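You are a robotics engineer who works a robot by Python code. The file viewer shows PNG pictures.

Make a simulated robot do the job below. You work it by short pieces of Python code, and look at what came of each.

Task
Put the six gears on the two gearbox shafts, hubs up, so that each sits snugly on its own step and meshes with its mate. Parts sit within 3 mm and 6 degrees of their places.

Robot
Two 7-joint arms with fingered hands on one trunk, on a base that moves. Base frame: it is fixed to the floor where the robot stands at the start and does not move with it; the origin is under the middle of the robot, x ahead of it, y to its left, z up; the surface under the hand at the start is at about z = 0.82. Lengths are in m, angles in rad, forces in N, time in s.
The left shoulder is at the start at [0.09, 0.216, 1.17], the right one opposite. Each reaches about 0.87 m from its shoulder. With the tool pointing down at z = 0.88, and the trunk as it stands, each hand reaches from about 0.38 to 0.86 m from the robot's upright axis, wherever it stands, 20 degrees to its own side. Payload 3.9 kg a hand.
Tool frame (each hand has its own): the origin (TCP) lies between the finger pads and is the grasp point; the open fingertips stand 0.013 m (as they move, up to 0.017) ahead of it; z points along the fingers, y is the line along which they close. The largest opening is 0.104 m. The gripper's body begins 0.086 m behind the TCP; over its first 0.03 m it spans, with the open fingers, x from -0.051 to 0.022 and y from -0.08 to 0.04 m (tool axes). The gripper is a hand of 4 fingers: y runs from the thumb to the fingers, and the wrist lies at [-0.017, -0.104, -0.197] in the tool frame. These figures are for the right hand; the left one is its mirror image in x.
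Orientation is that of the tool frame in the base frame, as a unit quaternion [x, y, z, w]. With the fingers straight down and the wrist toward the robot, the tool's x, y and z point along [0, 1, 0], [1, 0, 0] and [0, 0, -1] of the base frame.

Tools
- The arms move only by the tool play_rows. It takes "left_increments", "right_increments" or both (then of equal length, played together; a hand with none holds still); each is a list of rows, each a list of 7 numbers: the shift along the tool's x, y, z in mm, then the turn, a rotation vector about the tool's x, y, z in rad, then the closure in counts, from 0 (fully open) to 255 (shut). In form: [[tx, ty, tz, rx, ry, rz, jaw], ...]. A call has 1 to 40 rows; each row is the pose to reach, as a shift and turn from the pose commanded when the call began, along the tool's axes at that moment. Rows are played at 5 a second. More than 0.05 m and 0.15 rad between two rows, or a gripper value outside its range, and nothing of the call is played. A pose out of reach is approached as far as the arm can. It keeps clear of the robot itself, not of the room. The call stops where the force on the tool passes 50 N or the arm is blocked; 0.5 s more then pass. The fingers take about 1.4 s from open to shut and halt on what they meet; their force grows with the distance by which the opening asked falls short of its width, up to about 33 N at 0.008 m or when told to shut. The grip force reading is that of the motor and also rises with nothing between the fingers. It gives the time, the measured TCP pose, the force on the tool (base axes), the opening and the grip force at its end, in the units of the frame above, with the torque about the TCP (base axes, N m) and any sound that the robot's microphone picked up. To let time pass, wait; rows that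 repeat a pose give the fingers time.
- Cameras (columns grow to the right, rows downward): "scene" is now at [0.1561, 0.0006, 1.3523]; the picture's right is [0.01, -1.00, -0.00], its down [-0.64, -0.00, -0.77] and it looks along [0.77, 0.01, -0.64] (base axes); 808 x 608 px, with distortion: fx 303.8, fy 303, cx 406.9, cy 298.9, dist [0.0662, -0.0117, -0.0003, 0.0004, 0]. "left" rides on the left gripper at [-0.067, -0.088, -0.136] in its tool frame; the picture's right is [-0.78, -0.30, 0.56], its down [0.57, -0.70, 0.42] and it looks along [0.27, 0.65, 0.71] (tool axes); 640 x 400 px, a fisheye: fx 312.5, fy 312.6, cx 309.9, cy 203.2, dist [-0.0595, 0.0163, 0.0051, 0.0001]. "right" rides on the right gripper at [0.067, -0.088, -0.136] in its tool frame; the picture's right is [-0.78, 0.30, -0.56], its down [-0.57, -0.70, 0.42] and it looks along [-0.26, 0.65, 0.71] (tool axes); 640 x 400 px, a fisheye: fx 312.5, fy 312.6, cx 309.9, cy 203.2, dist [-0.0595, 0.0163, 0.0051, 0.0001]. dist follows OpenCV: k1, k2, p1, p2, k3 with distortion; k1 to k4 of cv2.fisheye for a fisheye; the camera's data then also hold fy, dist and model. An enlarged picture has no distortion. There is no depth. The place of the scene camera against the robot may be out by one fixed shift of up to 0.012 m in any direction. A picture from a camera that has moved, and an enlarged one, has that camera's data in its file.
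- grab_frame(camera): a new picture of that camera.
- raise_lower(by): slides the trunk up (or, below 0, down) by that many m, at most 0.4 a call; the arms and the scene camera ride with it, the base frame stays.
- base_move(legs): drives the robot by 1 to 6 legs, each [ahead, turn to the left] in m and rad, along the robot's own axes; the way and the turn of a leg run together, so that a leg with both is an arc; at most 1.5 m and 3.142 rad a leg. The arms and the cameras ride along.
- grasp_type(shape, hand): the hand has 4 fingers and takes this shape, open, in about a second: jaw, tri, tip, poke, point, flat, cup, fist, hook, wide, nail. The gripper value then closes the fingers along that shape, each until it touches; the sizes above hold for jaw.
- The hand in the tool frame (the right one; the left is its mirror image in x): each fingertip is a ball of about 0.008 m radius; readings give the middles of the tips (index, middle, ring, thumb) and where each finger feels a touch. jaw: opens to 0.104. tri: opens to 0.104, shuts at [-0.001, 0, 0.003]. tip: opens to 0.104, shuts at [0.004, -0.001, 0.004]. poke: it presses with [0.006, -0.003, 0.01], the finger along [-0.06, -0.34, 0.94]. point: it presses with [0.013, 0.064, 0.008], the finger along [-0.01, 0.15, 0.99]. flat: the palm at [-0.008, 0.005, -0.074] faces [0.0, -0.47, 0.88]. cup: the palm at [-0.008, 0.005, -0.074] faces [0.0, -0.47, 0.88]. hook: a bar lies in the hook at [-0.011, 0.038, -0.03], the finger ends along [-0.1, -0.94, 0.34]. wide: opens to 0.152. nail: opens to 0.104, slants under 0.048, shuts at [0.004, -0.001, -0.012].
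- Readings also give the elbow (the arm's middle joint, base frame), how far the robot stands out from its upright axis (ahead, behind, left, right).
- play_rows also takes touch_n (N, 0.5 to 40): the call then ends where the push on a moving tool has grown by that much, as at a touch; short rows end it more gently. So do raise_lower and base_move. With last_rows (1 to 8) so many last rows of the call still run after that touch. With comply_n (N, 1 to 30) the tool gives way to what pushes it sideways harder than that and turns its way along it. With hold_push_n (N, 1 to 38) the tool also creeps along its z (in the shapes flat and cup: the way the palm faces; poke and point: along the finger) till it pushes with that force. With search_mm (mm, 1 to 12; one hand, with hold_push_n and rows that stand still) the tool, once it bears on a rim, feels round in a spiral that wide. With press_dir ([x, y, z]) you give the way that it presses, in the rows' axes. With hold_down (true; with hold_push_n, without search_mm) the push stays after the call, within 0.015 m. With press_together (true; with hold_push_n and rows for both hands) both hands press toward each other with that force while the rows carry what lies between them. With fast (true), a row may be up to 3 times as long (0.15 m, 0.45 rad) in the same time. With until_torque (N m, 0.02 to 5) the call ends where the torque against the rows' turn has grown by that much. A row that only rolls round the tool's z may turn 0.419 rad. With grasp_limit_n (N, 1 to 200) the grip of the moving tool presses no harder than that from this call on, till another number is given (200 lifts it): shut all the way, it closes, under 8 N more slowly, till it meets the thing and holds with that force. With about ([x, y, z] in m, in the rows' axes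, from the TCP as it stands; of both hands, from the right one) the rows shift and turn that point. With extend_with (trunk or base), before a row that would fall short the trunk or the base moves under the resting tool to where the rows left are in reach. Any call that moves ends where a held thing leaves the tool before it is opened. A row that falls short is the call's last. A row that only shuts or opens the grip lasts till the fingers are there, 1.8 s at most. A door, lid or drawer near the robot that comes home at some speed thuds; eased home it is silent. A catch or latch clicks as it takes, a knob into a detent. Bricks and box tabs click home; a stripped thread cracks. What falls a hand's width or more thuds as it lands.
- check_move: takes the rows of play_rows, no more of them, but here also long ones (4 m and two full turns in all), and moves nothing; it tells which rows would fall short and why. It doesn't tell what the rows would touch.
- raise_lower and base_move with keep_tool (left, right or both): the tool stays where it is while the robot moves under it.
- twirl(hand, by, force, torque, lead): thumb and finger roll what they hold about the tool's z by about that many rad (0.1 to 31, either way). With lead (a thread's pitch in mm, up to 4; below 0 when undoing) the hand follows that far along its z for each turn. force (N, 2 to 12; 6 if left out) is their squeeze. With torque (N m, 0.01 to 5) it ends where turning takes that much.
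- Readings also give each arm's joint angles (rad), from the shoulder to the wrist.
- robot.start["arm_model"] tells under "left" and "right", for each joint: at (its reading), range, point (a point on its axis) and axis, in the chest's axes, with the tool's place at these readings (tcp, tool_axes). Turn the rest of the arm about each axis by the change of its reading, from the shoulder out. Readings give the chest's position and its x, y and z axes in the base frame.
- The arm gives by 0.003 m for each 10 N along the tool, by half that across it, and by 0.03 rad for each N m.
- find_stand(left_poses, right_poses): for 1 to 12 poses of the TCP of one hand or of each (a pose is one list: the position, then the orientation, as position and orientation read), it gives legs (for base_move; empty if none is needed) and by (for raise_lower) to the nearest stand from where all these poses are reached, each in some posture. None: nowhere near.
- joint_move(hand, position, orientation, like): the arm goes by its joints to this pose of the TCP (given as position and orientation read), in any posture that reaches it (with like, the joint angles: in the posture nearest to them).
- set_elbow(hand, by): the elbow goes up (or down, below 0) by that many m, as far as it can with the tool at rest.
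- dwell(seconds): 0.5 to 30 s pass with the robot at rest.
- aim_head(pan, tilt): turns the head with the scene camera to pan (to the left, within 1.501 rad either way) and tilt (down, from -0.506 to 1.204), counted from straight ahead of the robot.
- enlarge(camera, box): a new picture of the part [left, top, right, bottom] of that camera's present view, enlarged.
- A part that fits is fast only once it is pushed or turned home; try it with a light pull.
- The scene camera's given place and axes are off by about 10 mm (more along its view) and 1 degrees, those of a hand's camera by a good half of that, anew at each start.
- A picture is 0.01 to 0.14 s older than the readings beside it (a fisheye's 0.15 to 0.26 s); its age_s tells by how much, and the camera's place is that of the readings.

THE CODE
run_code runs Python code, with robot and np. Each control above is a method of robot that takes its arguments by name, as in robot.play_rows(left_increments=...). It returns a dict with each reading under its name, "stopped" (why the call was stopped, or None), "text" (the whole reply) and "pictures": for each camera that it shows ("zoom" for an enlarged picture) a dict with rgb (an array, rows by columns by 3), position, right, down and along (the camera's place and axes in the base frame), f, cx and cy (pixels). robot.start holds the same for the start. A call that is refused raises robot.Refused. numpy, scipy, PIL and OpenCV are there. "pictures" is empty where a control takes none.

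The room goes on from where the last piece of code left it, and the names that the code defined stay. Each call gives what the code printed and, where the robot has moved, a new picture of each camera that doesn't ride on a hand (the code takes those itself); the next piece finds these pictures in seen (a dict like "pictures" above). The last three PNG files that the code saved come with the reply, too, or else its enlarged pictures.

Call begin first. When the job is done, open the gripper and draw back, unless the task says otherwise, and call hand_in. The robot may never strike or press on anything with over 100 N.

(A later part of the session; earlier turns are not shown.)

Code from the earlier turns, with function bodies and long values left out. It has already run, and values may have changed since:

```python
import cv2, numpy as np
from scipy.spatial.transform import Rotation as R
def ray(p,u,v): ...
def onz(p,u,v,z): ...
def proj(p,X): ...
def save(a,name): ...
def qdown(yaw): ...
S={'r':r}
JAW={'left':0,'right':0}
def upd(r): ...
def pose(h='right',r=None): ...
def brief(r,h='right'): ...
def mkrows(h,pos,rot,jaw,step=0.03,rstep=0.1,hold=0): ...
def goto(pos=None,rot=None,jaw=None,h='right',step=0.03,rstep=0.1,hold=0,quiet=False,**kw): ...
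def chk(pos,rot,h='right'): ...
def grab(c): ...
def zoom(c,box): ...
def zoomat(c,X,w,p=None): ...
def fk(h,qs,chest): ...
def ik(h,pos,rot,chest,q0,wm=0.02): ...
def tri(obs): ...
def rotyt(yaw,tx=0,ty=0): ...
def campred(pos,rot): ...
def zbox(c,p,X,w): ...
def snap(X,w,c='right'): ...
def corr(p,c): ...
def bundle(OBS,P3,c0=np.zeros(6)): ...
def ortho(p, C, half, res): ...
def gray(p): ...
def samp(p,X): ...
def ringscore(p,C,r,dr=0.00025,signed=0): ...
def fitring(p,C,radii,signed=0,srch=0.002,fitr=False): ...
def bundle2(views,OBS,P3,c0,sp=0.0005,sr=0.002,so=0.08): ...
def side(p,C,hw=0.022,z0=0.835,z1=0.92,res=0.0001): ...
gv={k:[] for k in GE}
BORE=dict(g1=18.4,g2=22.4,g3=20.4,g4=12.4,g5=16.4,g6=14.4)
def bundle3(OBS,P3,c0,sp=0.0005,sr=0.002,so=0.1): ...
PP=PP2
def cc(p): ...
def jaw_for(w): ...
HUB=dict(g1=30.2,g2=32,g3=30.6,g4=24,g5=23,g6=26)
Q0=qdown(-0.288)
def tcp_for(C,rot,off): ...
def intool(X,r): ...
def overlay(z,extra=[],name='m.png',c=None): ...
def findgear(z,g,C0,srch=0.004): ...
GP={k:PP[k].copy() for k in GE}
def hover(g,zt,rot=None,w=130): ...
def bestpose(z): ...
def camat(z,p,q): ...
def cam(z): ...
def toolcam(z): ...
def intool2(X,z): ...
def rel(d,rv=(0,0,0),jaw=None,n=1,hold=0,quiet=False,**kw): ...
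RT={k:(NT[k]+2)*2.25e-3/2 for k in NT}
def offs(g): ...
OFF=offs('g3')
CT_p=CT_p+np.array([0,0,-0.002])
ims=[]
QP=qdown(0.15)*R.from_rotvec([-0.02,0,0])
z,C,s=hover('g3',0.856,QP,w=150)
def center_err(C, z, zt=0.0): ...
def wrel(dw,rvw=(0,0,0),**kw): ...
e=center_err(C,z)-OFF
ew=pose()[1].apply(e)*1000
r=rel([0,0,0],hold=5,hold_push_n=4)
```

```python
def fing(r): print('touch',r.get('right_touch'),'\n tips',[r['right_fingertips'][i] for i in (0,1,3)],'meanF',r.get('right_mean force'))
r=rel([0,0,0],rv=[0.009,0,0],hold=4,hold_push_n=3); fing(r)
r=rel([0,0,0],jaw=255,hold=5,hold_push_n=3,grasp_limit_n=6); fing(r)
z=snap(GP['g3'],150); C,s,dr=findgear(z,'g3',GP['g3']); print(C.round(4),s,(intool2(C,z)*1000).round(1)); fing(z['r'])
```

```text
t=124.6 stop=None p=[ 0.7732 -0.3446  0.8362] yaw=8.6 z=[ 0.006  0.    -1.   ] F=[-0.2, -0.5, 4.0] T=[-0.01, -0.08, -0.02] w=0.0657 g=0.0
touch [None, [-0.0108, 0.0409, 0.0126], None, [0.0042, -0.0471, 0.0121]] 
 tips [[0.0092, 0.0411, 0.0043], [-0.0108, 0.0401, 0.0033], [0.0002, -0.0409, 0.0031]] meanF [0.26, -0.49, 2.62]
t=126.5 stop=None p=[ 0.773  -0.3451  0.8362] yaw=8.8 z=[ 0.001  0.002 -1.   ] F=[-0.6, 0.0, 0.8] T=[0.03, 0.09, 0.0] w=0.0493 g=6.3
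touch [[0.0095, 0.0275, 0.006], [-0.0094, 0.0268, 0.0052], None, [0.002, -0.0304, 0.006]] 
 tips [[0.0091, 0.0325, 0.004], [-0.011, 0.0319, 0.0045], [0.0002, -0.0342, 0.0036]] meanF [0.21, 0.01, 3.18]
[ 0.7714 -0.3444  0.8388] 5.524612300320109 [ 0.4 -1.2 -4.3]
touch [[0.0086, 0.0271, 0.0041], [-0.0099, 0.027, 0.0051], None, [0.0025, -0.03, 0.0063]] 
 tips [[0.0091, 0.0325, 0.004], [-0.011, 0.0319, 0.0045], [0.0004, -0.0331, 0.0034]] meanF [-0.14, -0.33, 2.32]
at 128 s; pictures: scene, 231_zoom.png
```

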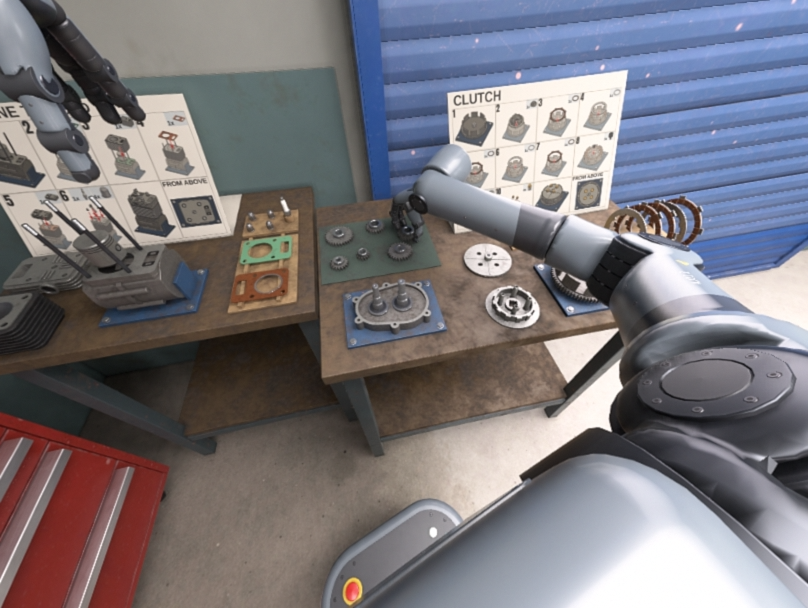

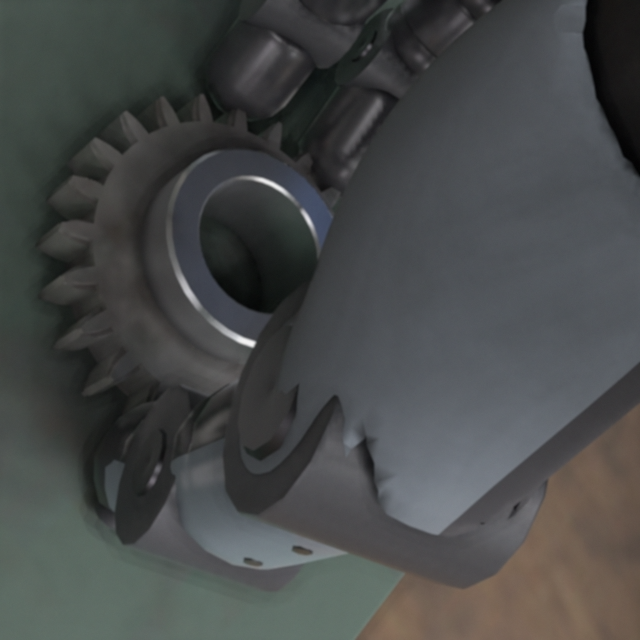

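```python
H0=intool2(C,z)
def inhand(g,H,w=150,srch=0.003):
    p,q=pose(); z=snap(p+q.apply(H),w)
    C,s,dr=fitring(toolcam(z),H,[BORE[g]/2000],signed=1,srch=srch,fitr=True); print('in hand',(C*1000).round(2),'score',round(s,2),'dr',round(dr*1000,2),'w',z['r']['right_grip_width'],'F',z['r']['right_mean force'])
    return z,C
r=rel([0,0,-5],n=5,hold=2); fing(r)
z,H=inhand('g3',H0)
r=upd(robot.dwell(seconds=3)); fing(r)
z,H=inhand('g3',H0)
```

```text
t=131.7 stop=None p=[ 0.774  -0.3446  0.8411] yaw=8.6 z=[ 0.006  0.    -1.   ] F=[2.4, -0.1, 2.7] T=[-0.02, 0.12, 0.02] w=0.042 g=5.9
touch [[0.0086, 0.0242, 0.0049], [-0.0087, 0.024, 0.0042], None, [0.0003, -0.0256, 0.0086]] 
 tips [[0.0098, 0.0304, 0.0036], [-0.0111, 0.0284, 0.0042], [-0.0009, -0.0277, 0.0024]] meanF [1.3, 0.08, 2.62]
in hand [-2.67 -3.39 -4.25] score 0.78 dr -0.1 w 0.0417 F [2.0, 0.08, 2.9]
touch [[0.0088, 0.0234, 0.0051], [-0.0093, 0.0232, 0.0051], None, [-0.0005, -0.0248, 0.009]] 
 tips [[0.0105, 0.0301, 0.005], [-0.0111, 0.0284, 0.0042], [-0.0009, -0.0277, 0.0024]] meanF [2.15, 0.19, 2.89]
in hand [-2.8  -3.15 -4.25] score 0.83 dr -0.17 w 0.0417 F [2.27, 0.06, 3.0]
at 138 s; pictures: scene, 236_zoom.png, 240_zoom.png
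```

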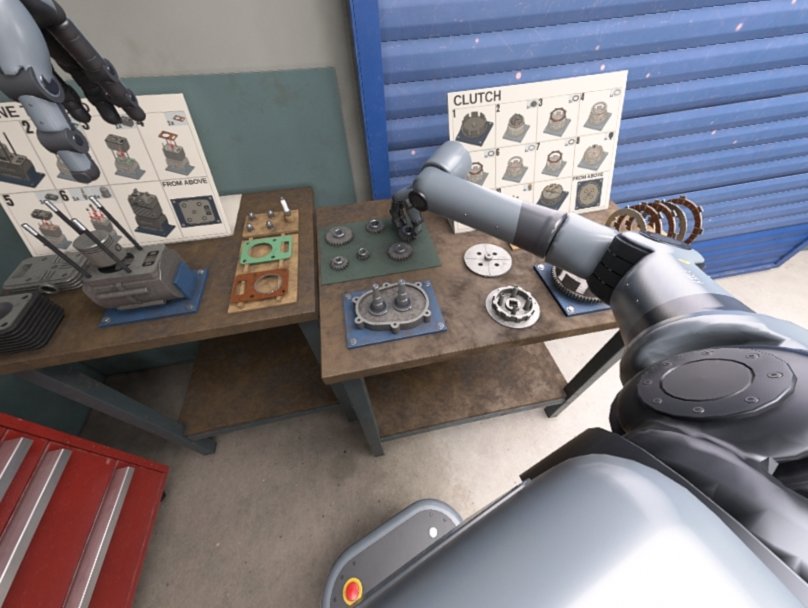

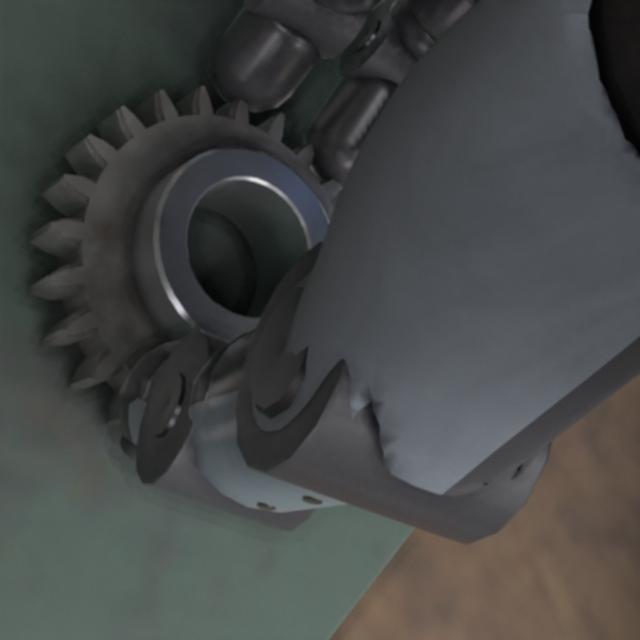

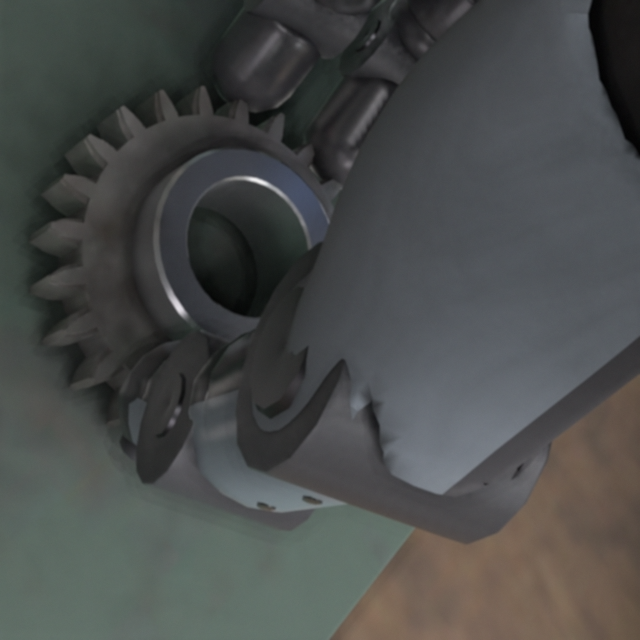

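```python
def openslow(j0,j1,n=6):
    rows=[[0,0,0,0,0,0,int(j)] for j in np.linspace(j0,j1,n)]
    r=upd(robot.play_rows(right_increments=rows)); JAW['right']=int(j1); brief(r); return r
openslow(150,105,5)
rel([0,0,-16],n=2)
QP=qdown(0.15)*R.from_rotvec([-0.008,0,0])
goto(jaw=jaw_for(HUB['g3']/1000+0.004),hold=1,quiet=True)
OFF=np.array([-0.0005,0.001,0])
z=snap(GP['g3'],150); C,s,dr=findgear(z,'g3',GP['g3'],srch=0.006); print(C.round(4),s,dr); GP['g3']=C
z,C,s=hover('g3',0.858,QP,w=150); GP['g3']=C
e=center_err(C,z)-OFF; e[2]=0; ew=pose()[1].apply(e)*1000; print(ew)
wrel([ew[0],ew[1],-7],n=2,hold=1)
r=wrel([0,0,-12],n=12,touch_n=2); fing(r)
r=rel([0,0,0],hold=4,hold_push_n=3); fing(r)
r=rel([0,0,0],jaw=255,hold=5,hold_push_n=3,grasp_limit_n=7); fing(r)
z=snap(GP['g3'],150); C,s,dr=findgear(z,'g3',GP['g3']); H0=intool2(C,z); print(C.round(4),s,(H0*1000).round(1)); fing(z['r'])
r=rel([0,0,-5],n=5,hold=2); fing(r)
z,H=inhand('g3',H0)
```

```text
t=141.8 stop=None p=[ 0.7731 -0.344   0.8397] yaw=8.6 z=[ 0.006  0.    -1.   ] F=[-0.3, 0.1, -0.6] T=[-0.03, -0.05, -0.01] w=0.0596 g=0.0
t=142.8 stop=None p=[ 0.7717 -0.3444  0.8551] yaw=8.6 z=[ 0.006  0.    -1.   ] F=[0.1, 0.2, 0.5] T=[0.01, 0.01, -0.03] w=0.0598 g=0.2
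[ 0.771  -0.3432  0.8388] 6.574094936667312 -8.488502249942973e-05
t=147.7 stop=None p=[ 0.77   -0.3433  0.8585] yaw=8.6 z=[ 0.006  0.    -1.   ] F=[0.5, 0.8, -0.8] T=[0.02, -0.02, 0.0] w=0.0373 g=0.1
g3 [ 0.7705 -0.3437  0.8388] score 6.17 dr -0.1 in tool [-0.5  0.3 19.7]
[-0.38112302 -0.22727403 -0.00224666]
t=149.4 stop=None p=[ 0.7706 -0.3424  0.8523] yaw=8.6 z=[ 0.005  0.003 -1.   ] F=[-0.4, 1.3, 0.0] T=[-0.04, 0.03, -0.01] w=0.0373 g=0.0
t=152.2 stop=stopped in row 11 (right hand): the force on the tool changed by as much as was asked; the commanded pose now lies on the row's line, as far along as the tool got p=[ 0.7704 -0.3429  0.8433] yaw=8.6 z=[ 0.007 -0.001 -1.   ] F=[-0.4, -0.7, 1.5] T=[-0.01, -0.04, -0.01] w=0.0368 g=0.1
touch [None, [-0.0114, 0.0249, 0.013], None, None] 
 tips [[0.0094, 0.0274, 0.0043], [-0.011, 0.0263, 0.0039], [0.0001, -0.0266, 0.003]] meanF None
t=153.9 stop=None p=[ 0.7706 -0.3437  0.8445] yaw=8.8 z=[ 0.013 -0.    -1.   ] F=[-0.1, 0.4, 3.2] T=[0.02, -0.06, -0.01] w=0.0375 g=0.0
touch [[0.009, 0.0279, 0.0135], [-0.0118, 0.0242, 0.0128], None, None] 
 tips [[0.0087, 0.0255, 0.0039], [-0.011, 0.0263, 0.0039], [0.0001, -0.0266, 0.003]] meanF [-0.19, -0.3, 2.89]
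t=156.2 stop=None p=[ 0.7698 -0.3443  0.8444] yaw=8.8 z=[ 0.011  0.001 -1.   ] F=[0.2, -0.2, 2.7] T=[0.01, 0.02, -0.01] w=0.0243 g=6.9
touch [[0.0069, 0.015, 0.0073], [-0.0071, 0.0138, 0.0044], None, [0.0004, -0.0151, 0.0052]] 
 tips [[0.0082, 0.0201, 0.0042], [-0.0108, 0.0193, 0.0031], [0.0003, -0.0209, 0.0023]] meanF [-0.14, -0.02, 3.25]
[ 0.7692 -0.3444  0.8388] 3.778183973540828 [-0.7 -1.2  4.2]
touch [[0.0071, 0.0157, 0.0068], [-0.0077, 0.0136, 0.0054], None, [-0.0005, -0.0148, 0.0049]] 
 tips [[0.0082, 0.0201, 0.0042], [-0.0108, 0.0193, 0.0031], [0.0003, -0.0209, 0.0023]] meanF [0.08, -0.14, 2.9]
t=159.6 stop=None p=[ 0.7714 -0.3433  0.8505] yaw=8.8 z=[ 0.011  0.004 -1.   ] F=[0.3, 0.6, 3.3] T=[-0.01, -0.01, -0.02] w=0.0175 g=6.6
touch [[0.006, 0.0138, 0.0122], [-0.0063, 0.0148, 0.011], None, [-0.0009, -0.0138, 0.0113]] 
 tips [[0.0083, 0.0144, 0.0033], [-0.0108, 0.017, 0.0032], [-0.0003, -0.0128, 0.0009]] meanF [0.73, 0.24, 3.44]
in hand [-2.65 -3.62  4.15] score 0.72 dr -0.51 w 0.0172 F [0.09, 1.03, 3.34]
at 161 s; pictures: scene, 251_zoom.png, 258_zoom.png, 262_zoom.png
```

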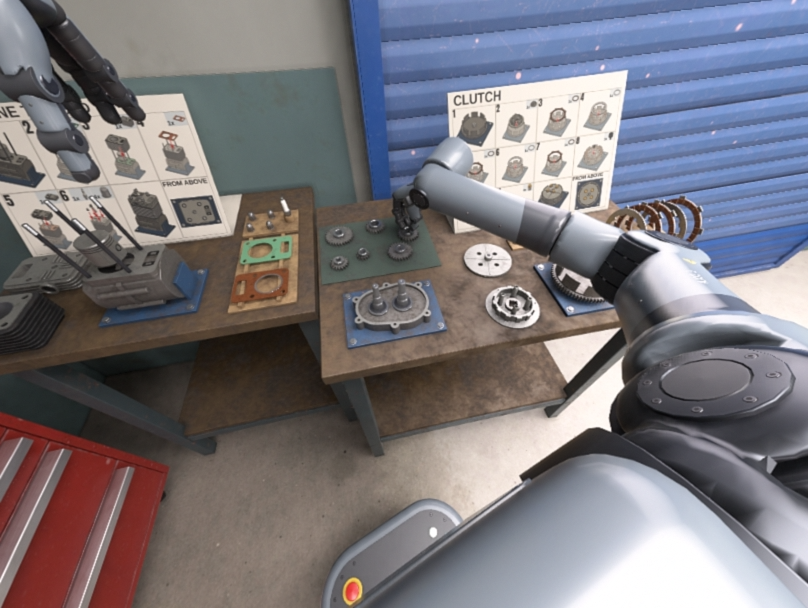

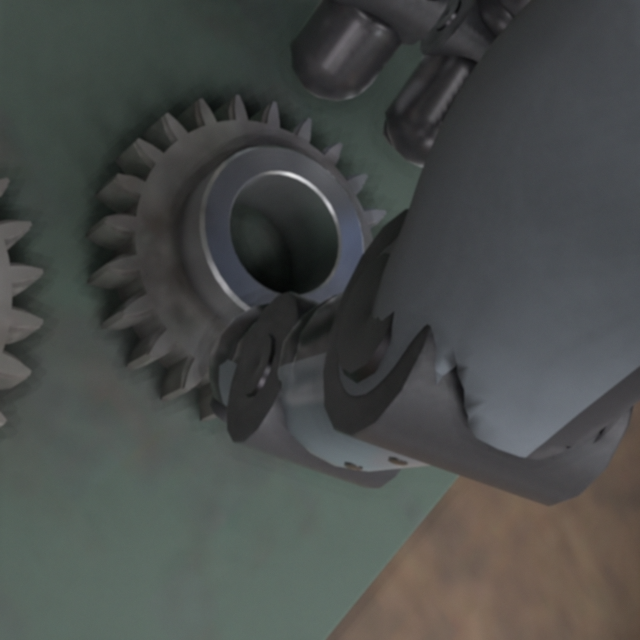

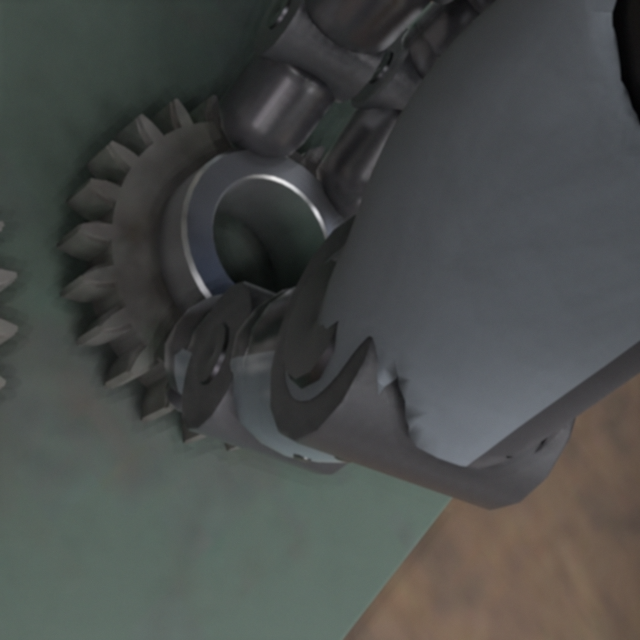

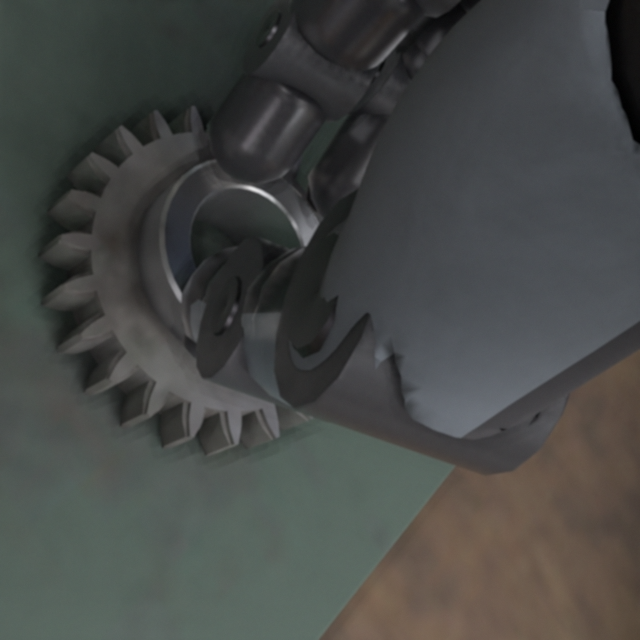

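```python
rel([0,0,-4],jaw=170,n=2); rel([0,0,-25],jaw=150,n=2)
def cc2(p):
    d=cc(p); d['position']=d['position']+[0,0,0.002]; return d
for k,i in (('g1',0),('g1',3),('g2',3),('g6',2),('g4',2),('g5',3)):
    p=cc2(gv[k][i]); C=PP[k]; d=p['position']-C; a0=np.arctan2(d[1],d[0])
    zs=np.arange(0.818,0.842,0.0001)
    def scan(r_,a):
        th=a+np.linspace(-0.4,0.4,31); U=np.c_[np.cos(th),np.sin(th),0*th]
        I=np.array([samp(p,np.array([C[0],C[1],z_])+U*r_).mean() for z_ in zs]); g_=np.abs(np.gradient(I))
        pk=[j for j in range(1,len(zs)-1) if g_[j]>g_[j-1] and g_[j]>=g_[j+1] and g_[j]>0.25*g_.max()]
        return [(round(zs[j],4),round(g_[j],1)) for j in pk]
    print(k,'bore far wall',scan(BORE[k]/2000,a0+np.pi),'\n   hub near wall',scan(HUB[k]/2000,a0))
robot.aim_head(pan=-0.4,tilt=0.75)
p=grab('scene'); zz=zbox('scene',p,PP['g6']+[0.02,0,-0.008],50)
im=side(cc2(gv['g1'][3]),PP['g1'],hw=0.04,z0=0.78,z1=0.87,res=0.0001); save(im,'m4.png'); save(zz['rgb'],'m5.png')
```

```text
t=164.0 stop=None p=[ 0.7699 -0.3434  0.852 ] yaw=8.7 z=[ 0.009 -0.002 -1.   ] F=[0.2, -0.7, -1.0] T=[0.0, 0.0, 0.01] w=0.0333 g=0.2
t=165.1 stop=None p=[ 0.7695 -0.3432  0.8776] yaw=8.7 z=[ 0.009 -0.002 -1.   ] F=[0.3, 0.2, -0.1] T=[-0.02, 0.02, 0.01] w=0.0405 g=0.1
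g1 bore far wall [(np.float64(0.8234), np.float64(4.1)), (np.float64(0.8387), np.float64(6.6)), (np.float64(0.8396), np.float64(10.6))] 
   hub near wall [(np.float64(0.8312), np.float64(3.2)), (np.float64(0.8386), np.float64(11.2)), (np.float64(0.84), np.float64(8.1))]
g1 bore far wall [(np.float64(0.82), np.float64(4.0)), (np.float64(0.8235), np.float64(4.9)), (np.float64(0.8388), np.float64(12.2)), (np.float64(0.8398), np.float64(14.6))] 
   hub near wall [(np.float64(0.8386), np.float64(14.8)), (np.float64(0.8401), np.float64(12.9))]
g2 bore far wall [(np.float64(0.8388), np.float64(16.6)), (np.float64(0.8398), np.float64(15.5))] 
   hub near wall [(np.float64(0.8387), np.float64(13.9)), (np.float64(0.8401), np.float64(11.1))]
g6 bore far wall [(np.float64(0.8236), np.float64(1.0)), (np.float64(0.8388), np.float64(2.8)), (np.float64(0.84), np.float64(3.0))] 
   hub near wall [(np.float64(0.8311), np.float64(2.2)), (np.float64(0.8385), np.float64(4.7)), (np.float64(0.8406), np.float64(3.9))]
g4 bore far wall [(np.float64(0.8215), np.float64(3.6)), (np.float64(0.8237), np.float64(5.5)), (np.float64(0.839), np.float64(8.0)), (np.float64(0.8403), np.float64(7.4))] 
   hub near wall [(np.float64(0.8388), np.float64(7.8)), (np.float64(0.8406), np.float64(7.1))]
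g5 bore far wall [(np.float64(0.839), np.float64(3.8)), (np.float64(0.8402), np.float64(6.0))] 
   hub near wall [(np.float64(0.8388), np.float64(8.2)), (np.float64(0.8406), np.float64(5.1))]
at 167 s; pictures: scene, m4.png, m5.png
```

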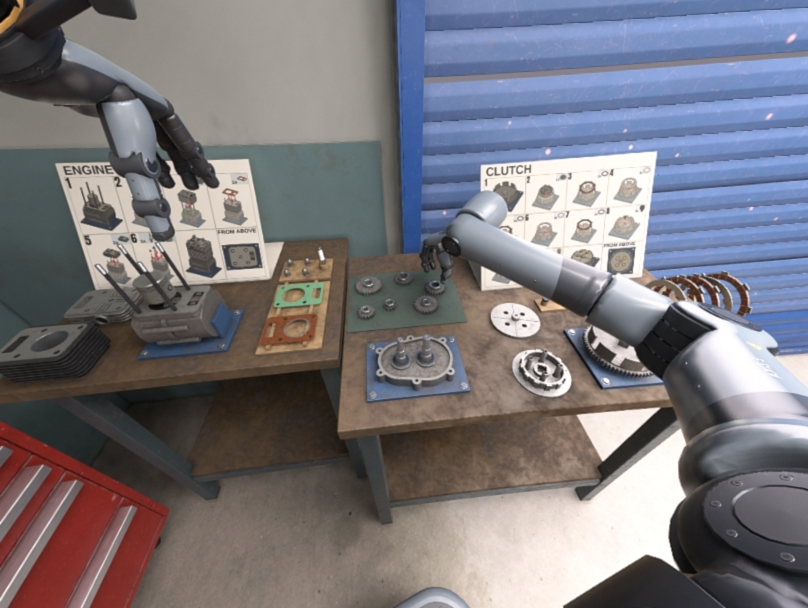

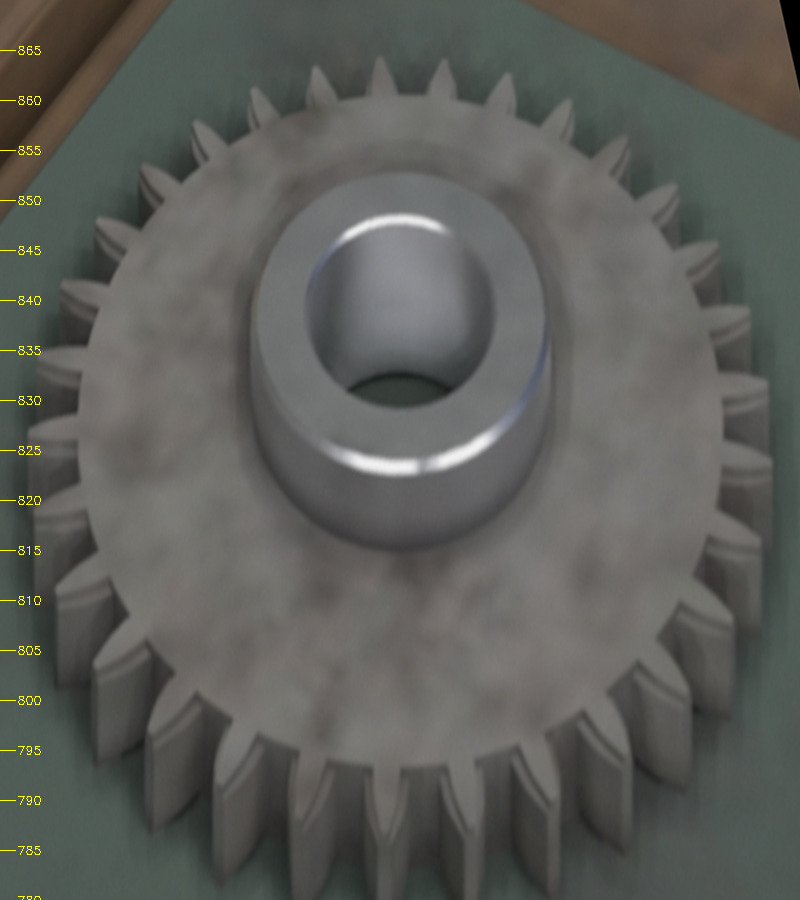

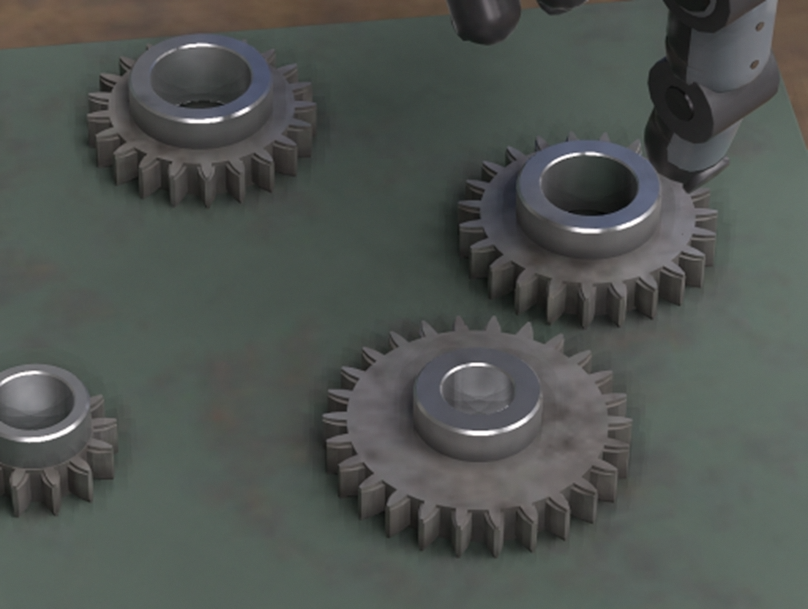

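```python
for k in GP: GP[k][2]=0.8388
goto([0.66,-0.36,0.95],Q0,jaw=100)
z=snap([0.66,-0.33,0.82],240); zc=z
pc=cam(z)
im=ortho(pc,[0.68,-0.33,0.8232],0.14,0.0004)
for x in np.arange(0.56,0.82,0.02):
    y=int((0.82-x)/0.0004); cv2.line(im,(0,y),(12,y),(255,255,0),1); cv2.putText(im,f'{x:.2f}',(14,y+4),0,0.4,(255,255,0),1)
for yy in np.arange(-0.2,-0.47,-0.02):
    u=int((-0.19-yy)/0.0004); cv2.line(im,(u,0),(u,12),(255,255,0),1); cv2.putText(im,f'{yy:.2f}',(u-18,24),0,0.4,(255,255,0),1)
save(im,'m.png')
fu=z['full']; fu['r']=z['r']; im2=ortho(cam(fu),[0.70,-0.28,0.8232],0.24,0.0006); save(im2,'m2.png')
```

```text
t=171.2 stop=None p=[ 0.6609 -0.3586  0.949 ] yaw=-16.8 z=[ 0.004  0.008 -1.   ] F=[-0.8, 0.3, -0.4] T=[-0.01, 0.01, -0.03] w=0.0632 g=0.1
at 173 s; pictures: scene, m.png, m2.png
```

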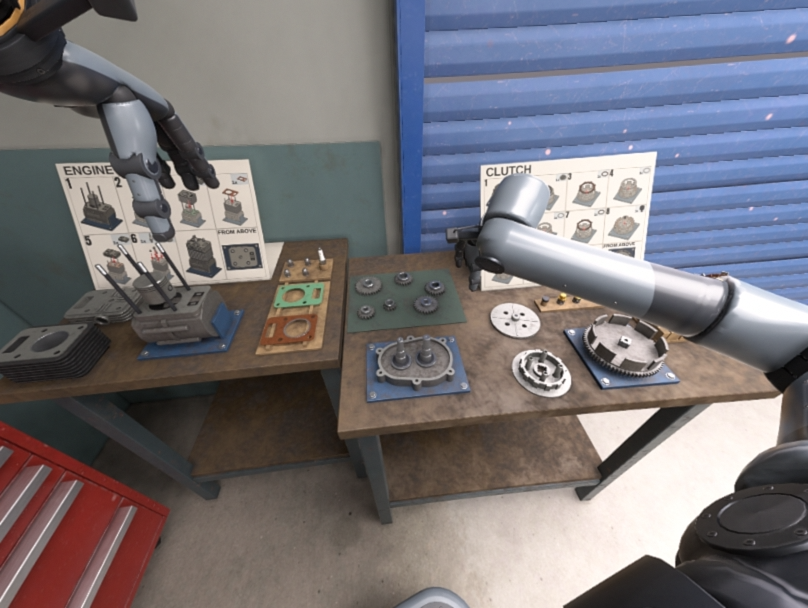

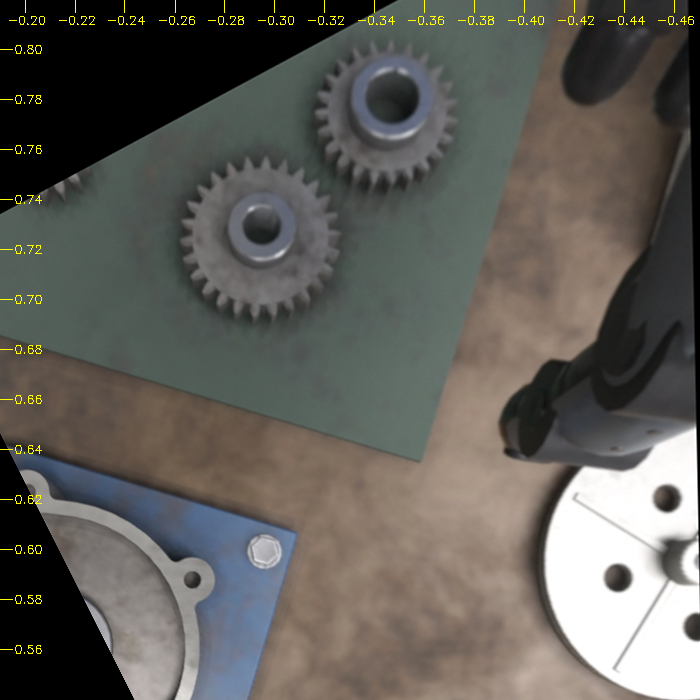

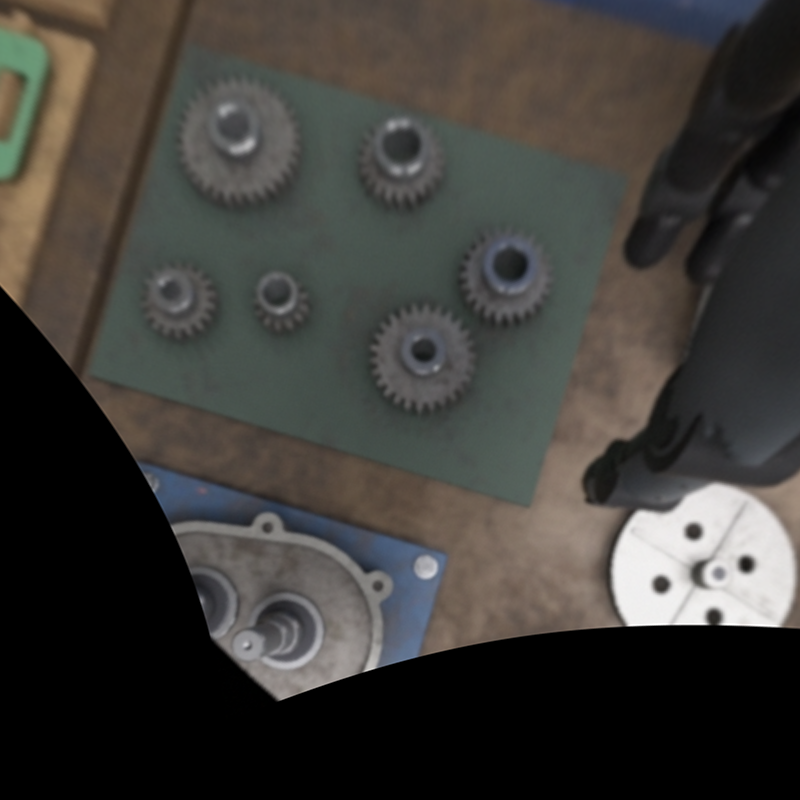

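```python
MC=np.array([0.635,-0.358]); MU=np.array([0.285,0.9585]); MV=np.array([0.9585,-0.285])
for xy in (MC+0.035*MV+0.025*MU, MC+0.05*MV-0.026*MU):
    goto([xy[0],xy[1],0.86],Q0,jaw=200,quiet=True)
    goto([xy[0],xy[1],0.842],Q0,hold=1,quiet=True)
    r=rel([0,0,14],n=14,touch_n=2,quiet=True); zs_=[r['right_position'][2]]
    r=rel([0,0,0],hold=4,hold_push_n=3); fing(r); zs_.append(r['right_position'][2])
    p=grab('right'); zs_.append(round(p['position'][2]+CT_p[2]+0.002,4)); print(zs_)
    rel([0,0,-20],n=2,quiet=True)
```

```text
t=181.2 stop=None p=[ 0.6789 -0.3423  0.8356] yaw=-16.4 z=[ 0.001 -0.002 -1.   ] F=[0.0, -0.5, 4.1] T=[0.06, 0.03, 0.01] w=0.0234 g=0.1
touch [None, None, None, [0.0044, -0.0236, 0.0123]] 
 tips [[0.0086, 0.0197, 0.0027], [-0.0105, 0.0196, 0.0039], [-0.0004, -0.0194, 0.0032]] meanF [0.11, -0.17, 3.06]
[0.836, 0.8356, np.float64(0.8358)]
t=189.1 stop=None p=[ 0.6748 -0.3967  0.8332] yaw=-16.8 z=[ 0.     0.003 -1.   ] F=[0.6, 0.0, 3.1] T=[0.02, 0.1, 0.05] w=0.0202 g=0.1
touch [None, None, None, [0.0043, -0.0232, 0.0123]] 
 tips [[0.0078, 0.0193, 0.0038], [-0.0105, 0.0196, 0.0039], [0.0, -0.02, 0.0033]] meanF [-0.04, 0.08, 2.59]
[0.8335, 0.8332, np.float64(0.8332)]
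at 191 s; pictures: scene
```

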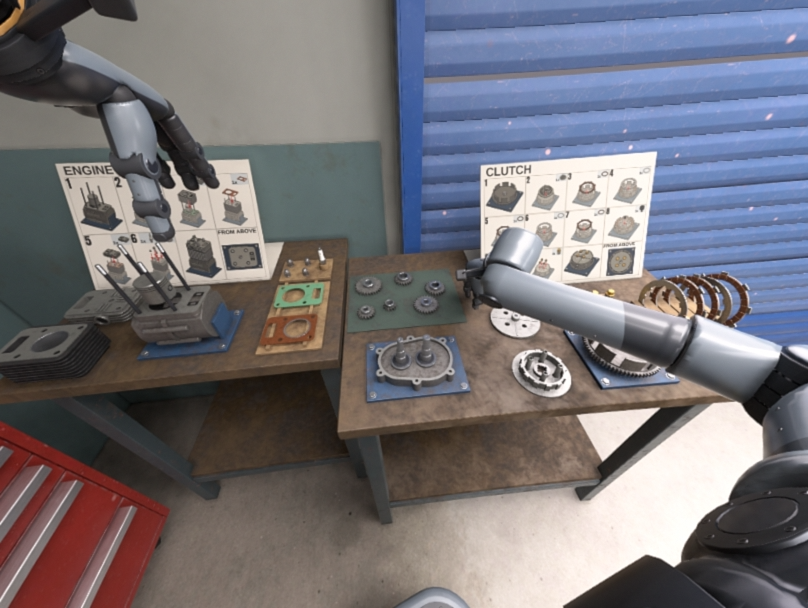

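```python
def yawof(v): return float(np.arctan2(v[1],v[0]))
def cage(g,yaw,zt=0.8368):
    Q=qdown(yaw); global OFF
    OFF=np.array([-0.0005,0.0,0])
    p,_=pose()
    if p[2]<0.868: goto([p[0],p[1],0.875],quiet=True)
    goto([GP[g][0],GP[g][1],0.885],Q,jaw=jaw_for(2*RT[g]+0.006),quiet=True,rstep=0.14)
    z=snap(GP[g],200); C,s,dr=findgear(z,g,GP[g],srch=0.006); print('far',C.round(4),round(s,2),round(dr*1000,2))
    if s<4.0 or abs(dr)>0.0004: overlay(z,[(C,BORE[g]/2000,(255,0,0))]); raise RuntimeError('gear not found')
    GP[g]=C
    z,C,s=hover(g,0.857,Q,w=150)
    if s<4.0: overlay(z,[(C,BORE[g]/2000,(255,0,0))]); raise RuntimeError('gear not found')
    GP[g]=C
    p,q=bestpose(z); d=(np.array([C[0],C[1],0])-[p[0],p[1],0])*1000
    wrel([d[0],d[1],-(p[2]-0.842)*1000],n=2,hold=1,quiet=True)
    r=wrel([0,0,-10],n=10,touch_n=2,quiet=True); brief(r); fing(r)
    if r['right_position'][2]>0.8385: raise RuntimeError('touched early')
    wrel([0,0,1.0],quiet=True)
def pull(g,target,step=0.008):
    # pull along tool -y with the two fingers; target = wanted gear centre
    p,q=pose(); yaw=yawof(GP[g][:2]-target); Q=qdown(yaw)
    r=S['r']; yf=(r['right_fingertips'][0][1]+r['right_fingertips'][1][1])/2
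    oy=yf-np.sqrt((RT[g]+0.0068)**2-0.010**2)
    tp=np.r_[target,p[2]]-Q.apply([-0.0007,oy,0])
    r=goto(tp,Q,step=step,hold=1,touch_n=8)
    z=snap(np.r_[target,0.8388],150); C,s,dr=findgear(z,g,np.r_[target,0.8388],srch=0.006); GP[g]=C
    print(g,C.round(4),round(s,2),'mat coords',(np.array([(C[:2]-MC)@MU,(C[:2]-MC)@MV])*1000).round(1),'tool',(intool2(C,z)*1000).round(1))
    return z
w1=np.array([0.725,-0.362])
cage('g3',yawof(GP['g3'][:2]-w1))
z=pull('g3',w1)
```

```text
far [ 0.7701 -0.3448  0.8388] 5.72 -0.11
t=198.5 stop=None p=[ 0.771  -0.3439  0.8573] yaw=21.6 z=[ 0.005  0.004 -1.   ] F=[0.3, -0.6, 0.4] T=[0.02, 0.05, 0.03] w=0.0644 g=0.1
g3 [ 0.7697 -0.3439  0.8388] score 6.32 dr -0.07 in tool [ 0.5 -1.3 18.5]
t=202.9 stop=stopped in row 10 (right hand): the force on the tool changed by as much as was asked; the commanded pose now lies on the row's line, as far along as the tool got p=[ 0.7698 -0.3442  0.8364] yaw=21.6 z=[ 0.008  0.004 -1.   ] F=[0.5, 0.5, 0.2] T=[-0.03, -0.03, 0.0] w=0.0614 g=0.1
touch [None, [-0.011, 0.0381, 0.013], None, None] 
 tips [[0.0095, 0.0389, 0.0033], [-0.0113, 0.0383, 0.0039], [0.0001, -0.0397, 0.002]] meanF None
t=206.4 stop=None p=[ 0.7198 -0.3631  0.8365] yaw=22.2 z=[-0.001 -0.002 -1.   ] F=[0.9, -0.4, -0.1] T=[0.01, -0.04, 0.0] w=0.0639 g=0.0
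g3 [ 0.7247 -0.3636  0.8388] 4.69 mat coords [20.2 87.6] tool [-2.1  4.2 -3.6]
at 208 s; pictures: scene, 292_zoom.png, 296_zoom.png, 303_zoom.png
```

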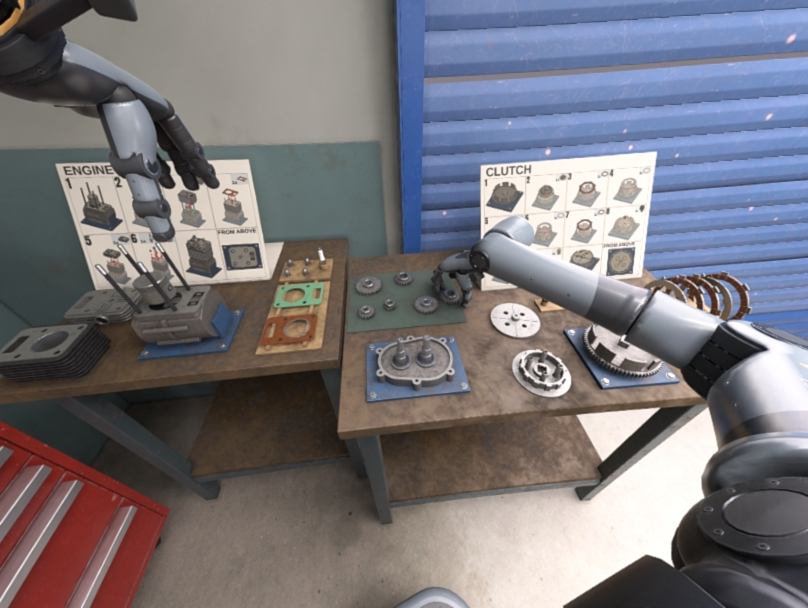

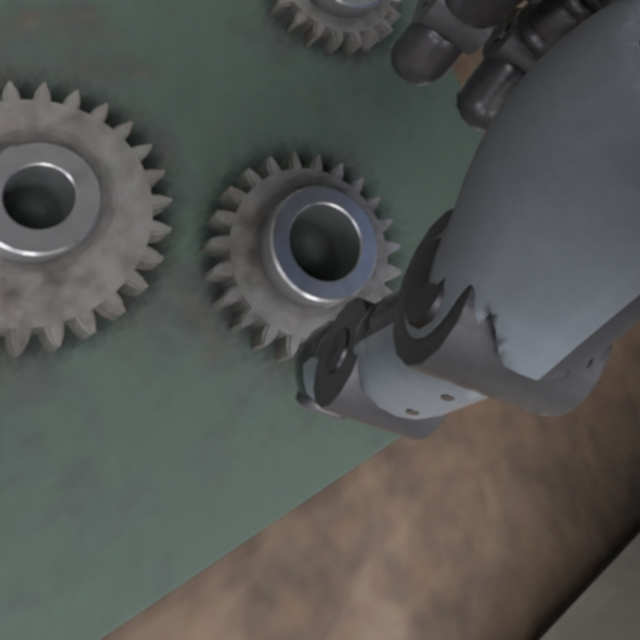

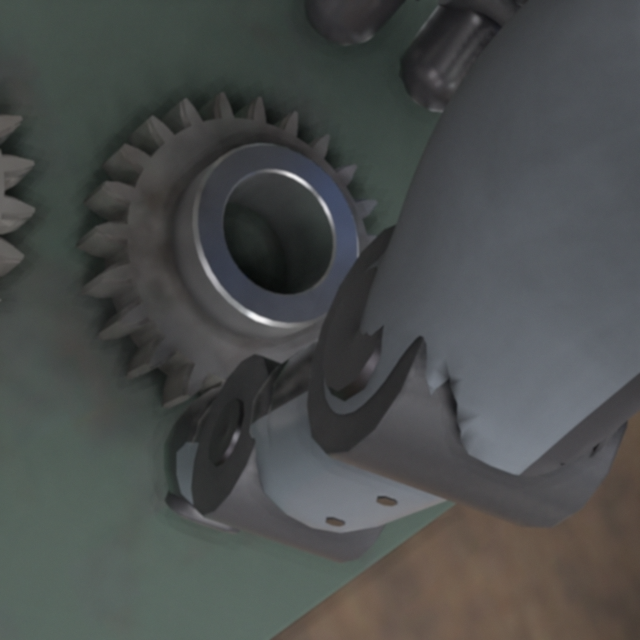

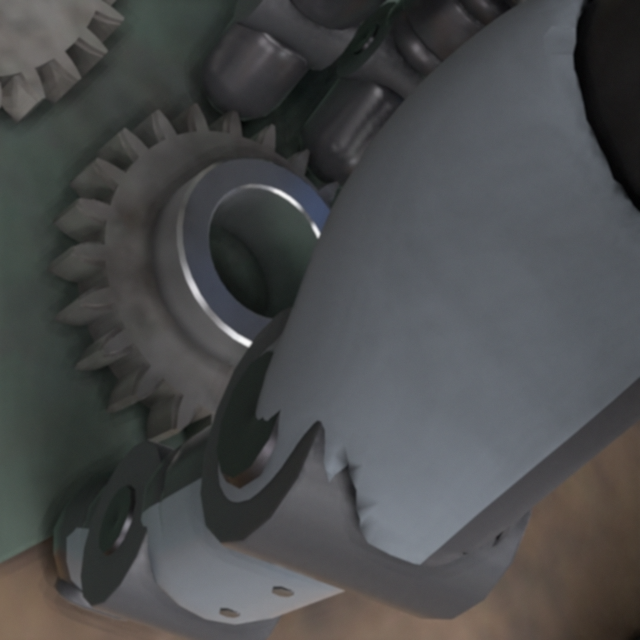

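```python
def mat(u,v): return MC+u/1000*MU+v/1000*MV
def turn(g,yaw):
    p,q=pose(); Q=qdown(yaw)
    goto(np.r_[GP[g][:2],p[2]]-Q.apply([-0.0005,0.001,0]),Q,step=0.008,rstep=0.12,touch_n=8,quiet=True)
w2=mat(12.5,12.5)
turn('g3',yawof(GP['g3'][:2]-w2))
z=pull('g3',w2)
wrel([0,0,25],n=3,quiet=True)
QC=qdown(np.radians(-61.6))
goto(np.r_[GP['g3'][:2],0.88],QC,rstep=0.14)
z=snap(GP['g3'],220); C,s,dr=findgear(z,'g3',GP['g3']); GP['g3']=C; print(C,s)
im=ortho(cam(z),np.r_[MC,0.8232],0.07,0.0002); cv2.drawMarker(im,(350,350),(255,255,0)); save(np.hstack([cv2.resize(z['rgb'],(700,700)),im]),'m.png')
```

```text
t=215.4 stop=None p=[ 0.6454 -0.3478  0.8364] yaw=-10.6 z=[-0.003 -0.003 -1.   ] F=[2.1, -0.7, 0.8] T=[-0.01, -0.04, 0.0] w=0.0633 g=0.1
g3 [ 0.6486 -0.3478  0.8388] 5.35 mat coords [13.6 10.2] tool [ 0.4  3.3 -3.4]
t=220.1 stop=None p=[ 0.6492 -0.3475  0.8797] yaw=-61.6 z=[ 0.    -0.002 -1.   ] F=[-0.4, 0.5, -0.5] T=[-0.01, -0.01, -0.02] w=0.0632 g=0.1
[ 0.64949846 -0.34673503  0.8388    ] 7.840609845858713
at 222 s; pictures: scene, m.png
```

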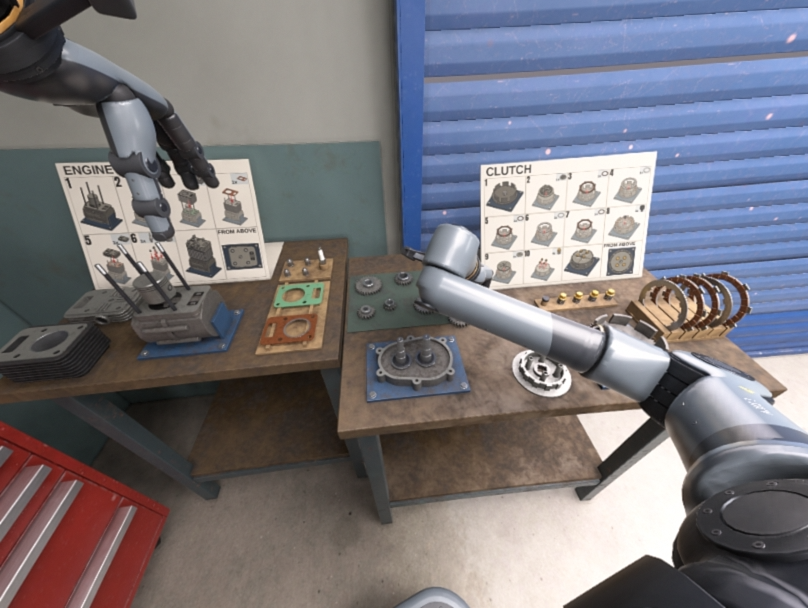

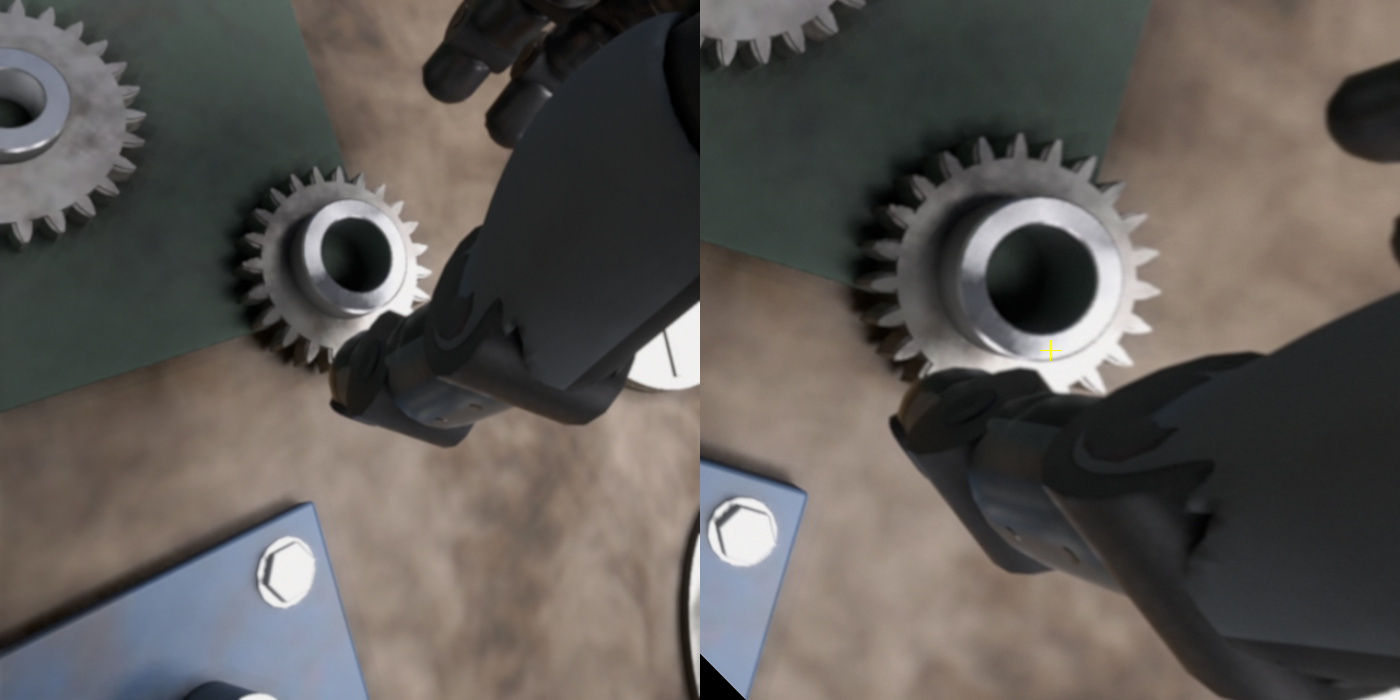

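```python
def best_yaw(g):
    u,v=(GP[g][:2]-MC)@MU,(GP[g][:2]-MC)@MV; a=RT[g]+0.007; d=np.arcsin(0.0095/a); best=[]
    for y in np.radians(np.arange(-100,-40,1.)):
        I=a*np.array([np.cos(y+d),np.sin(y+d)]); T=-(a+0.001)*np.array([np.cos(y),np.sin(y)])
        best.append((min(-(u+I@MU),-(v+T@MV)),y))
    m,y=max(best); print('mat coords',round(u*1000,1),round(v*1000,1),'margin',round(m*1000,1),'yaw',round(np.degrees(y))); return y
def grasp(g,lim=12):
    global OFF
    QC=qdown(best_yaw(g))*R.from_rotvec([-0.006,0,0]); OFF=offs(g)
    z,C,s=hover(g,0.856,QC,w=150)
    if s<4: overlay(z,[(C,BORE[g]/2000,(255,0,0))]); raise RuntimeError('gear not found')
    GP[g]=C
    e=center_err(C,z)-OFF; e[2]=0; ew=pose()[1].apply(e)*1000
    wrel([ew[0],ew[1],-(bestpose(z)[0][2]-0.840)*1000],n=2,hold=1,quiet=True)
    r=wrel([0,0,-11],n=11,touch_n=2,quiet=True); brief(r); fing(r)
    if r['right_position'][2]>0.8375: raise RuntimeError('touched early')
    r=rel([0,0,0],hold=3,hold_push_n=3); fing(r)
    r=rel([0,0,0],jaw=255,hold=5,hold_push_n=3,grasp_limit_n=6); fing(r)
    r=rel([0,0,0],hold=3,grasp_limit_n=lim); fing(r)
    z=snap(GP[g],150); C,s,dr=findgear(z,g,GP[g]); H0=intool2(C,z); print(C.round(4),s,(H0*1000).round(1))
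    r=rel([0,0,-5],n=2,hold=3); fing(r)
    z,H=inhand(g,H0)
    return z,H0,H
z,H0,H=grasp('g3')
```

```text
mat coords 14.9 10.7 margin 8.5 yaw -74
t=225.4 stop=None p=[ 0.6488 -0.3465  0.8566] yaw=-73.7 z=[ 0.002 -0.002 -1.   ] F=[0.5, -0.4, 0.4] T=[0.02, -0.01, -0.01] w=0.0632 g=0.0
g3 [ 0.6499 -0.3469  0.8388] score 9.39 dr 0.16 in tool [ 0.9  0.6 17.8]
t=230.2 stop=stopped in row 11 (right hand): the force on the tool changed by as much as was asked; the commanded pose now lies on the row's line, as far along as the tool got p=[ 0.6505 -0.3466  0.8327] yaw=-73.7 z=[ 0.003 -0.004 -1.   ] F=[0.5, -1.0, 1.6] T=[-0.04, -0.01, 0.05] w=0.0631 g=0.1
touch [None, [-0.0118, 0.0384, 0.0132], None, None] 
 tips [[0.01, 0.0392, 0.005], [-0.0109, 0.0391, 0.0043], [0.0001, -0.0406, 0.0027]] meanF None
t=231.4 stop=None p=[ 0.6507 -0.3466  0.8324] yaw=-73.8 z=[ 0.003 -0.004 -1.   ] F=[-0.1, 0.2, 3.2] T=[0.0, 0.01, -0.01] w=0.0637 g=0.1
touch [None, [-0.0126, 0.0383, 0.0127], None, [0.0042, -0.0442, 0.0134]] 
 tips [[0.01, 0.0392, 0.005], [-0.0115, 0.0381, 0.0041], [0.0001, -0.0406, 0.0027]] meanF [-0.3, 0.0, 2.5]
t=233.4 stop=None p=[ 0.6513 -0.3461  0.8331] yaw=-73.8 z=[ 0.004 -0.001 -1.   ] F=[-0.2, -0.6, 4.1] T=[0.06, -0.02, -0.05] w=0.0494 g=6.2
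touch [[0.011, 0.0285, 0.0065], [-0.0107, 0.0288, 0.0054], None, [0.0014, -0.0316, 0.0061]] 
 tips [[0.0095, 0.0331, 0.0044], [-0.0107, 0.0328, 0.0041], [-0.0002, -0.0328, 0.0027]] meanF [0.21, -0.15, 2.95]
t=234.6 stop=None p=[ 0.6515 -0.3458  0.8335] yaw=-73.7 z=[ 0.004 -0.001 -1.   ] F=[0.4, 0.4, 5.5] T=[0.03, 0.05, -0.05] w=0.047 g=12.1
touch [[0.0098, 0.0263, 0.0039], [-0.0111, 0.0282, 0.0068], None, [-0.0003, -0.0291, 0.0044]] 
 tips [[0.0101, 0.0318, 0.004], [-0.0107, 0.0328, 0.0041], [0.0, -0.0316, 0.0029]] meanF [0.03, -0.32, 4.58]
[ 0.6476 -0.3473  0.8388] 5.9026753157994305 [-3.2 -0.4 -6.6]
t=237.4 stop=None p=[ 0.6497 -0.3464  0.836 ] yaw=-73.7 z=[ 0.002  0.    -1.   ] F=[0.0, 0.7, -2.7] T=[0.01, -0.01, -0.02] w=0.0461 g=12.1
touch [[0.0083, 0.0274, 0.0042], [-0.011, 0.0267, 0.0044], None, [-0.0015, -0.0271, 0.0034]] 
 tips [[0.0101, 0.0318, 0.004], [-0.0107, 0.0328, 0.0041], [-0.0008, -0.032, 0.0033]] meanF [0.05, -0.15, -1.27]
in hand [-3.37 -0.46 -6.6 ] score 6.39 dr 0.17 w 0.0461 F [-0.12, -0.19, -1.35]
at 239 s; pictures: scene, 319_zoom.png, 327_zoom.png, 331_zoom.png
```

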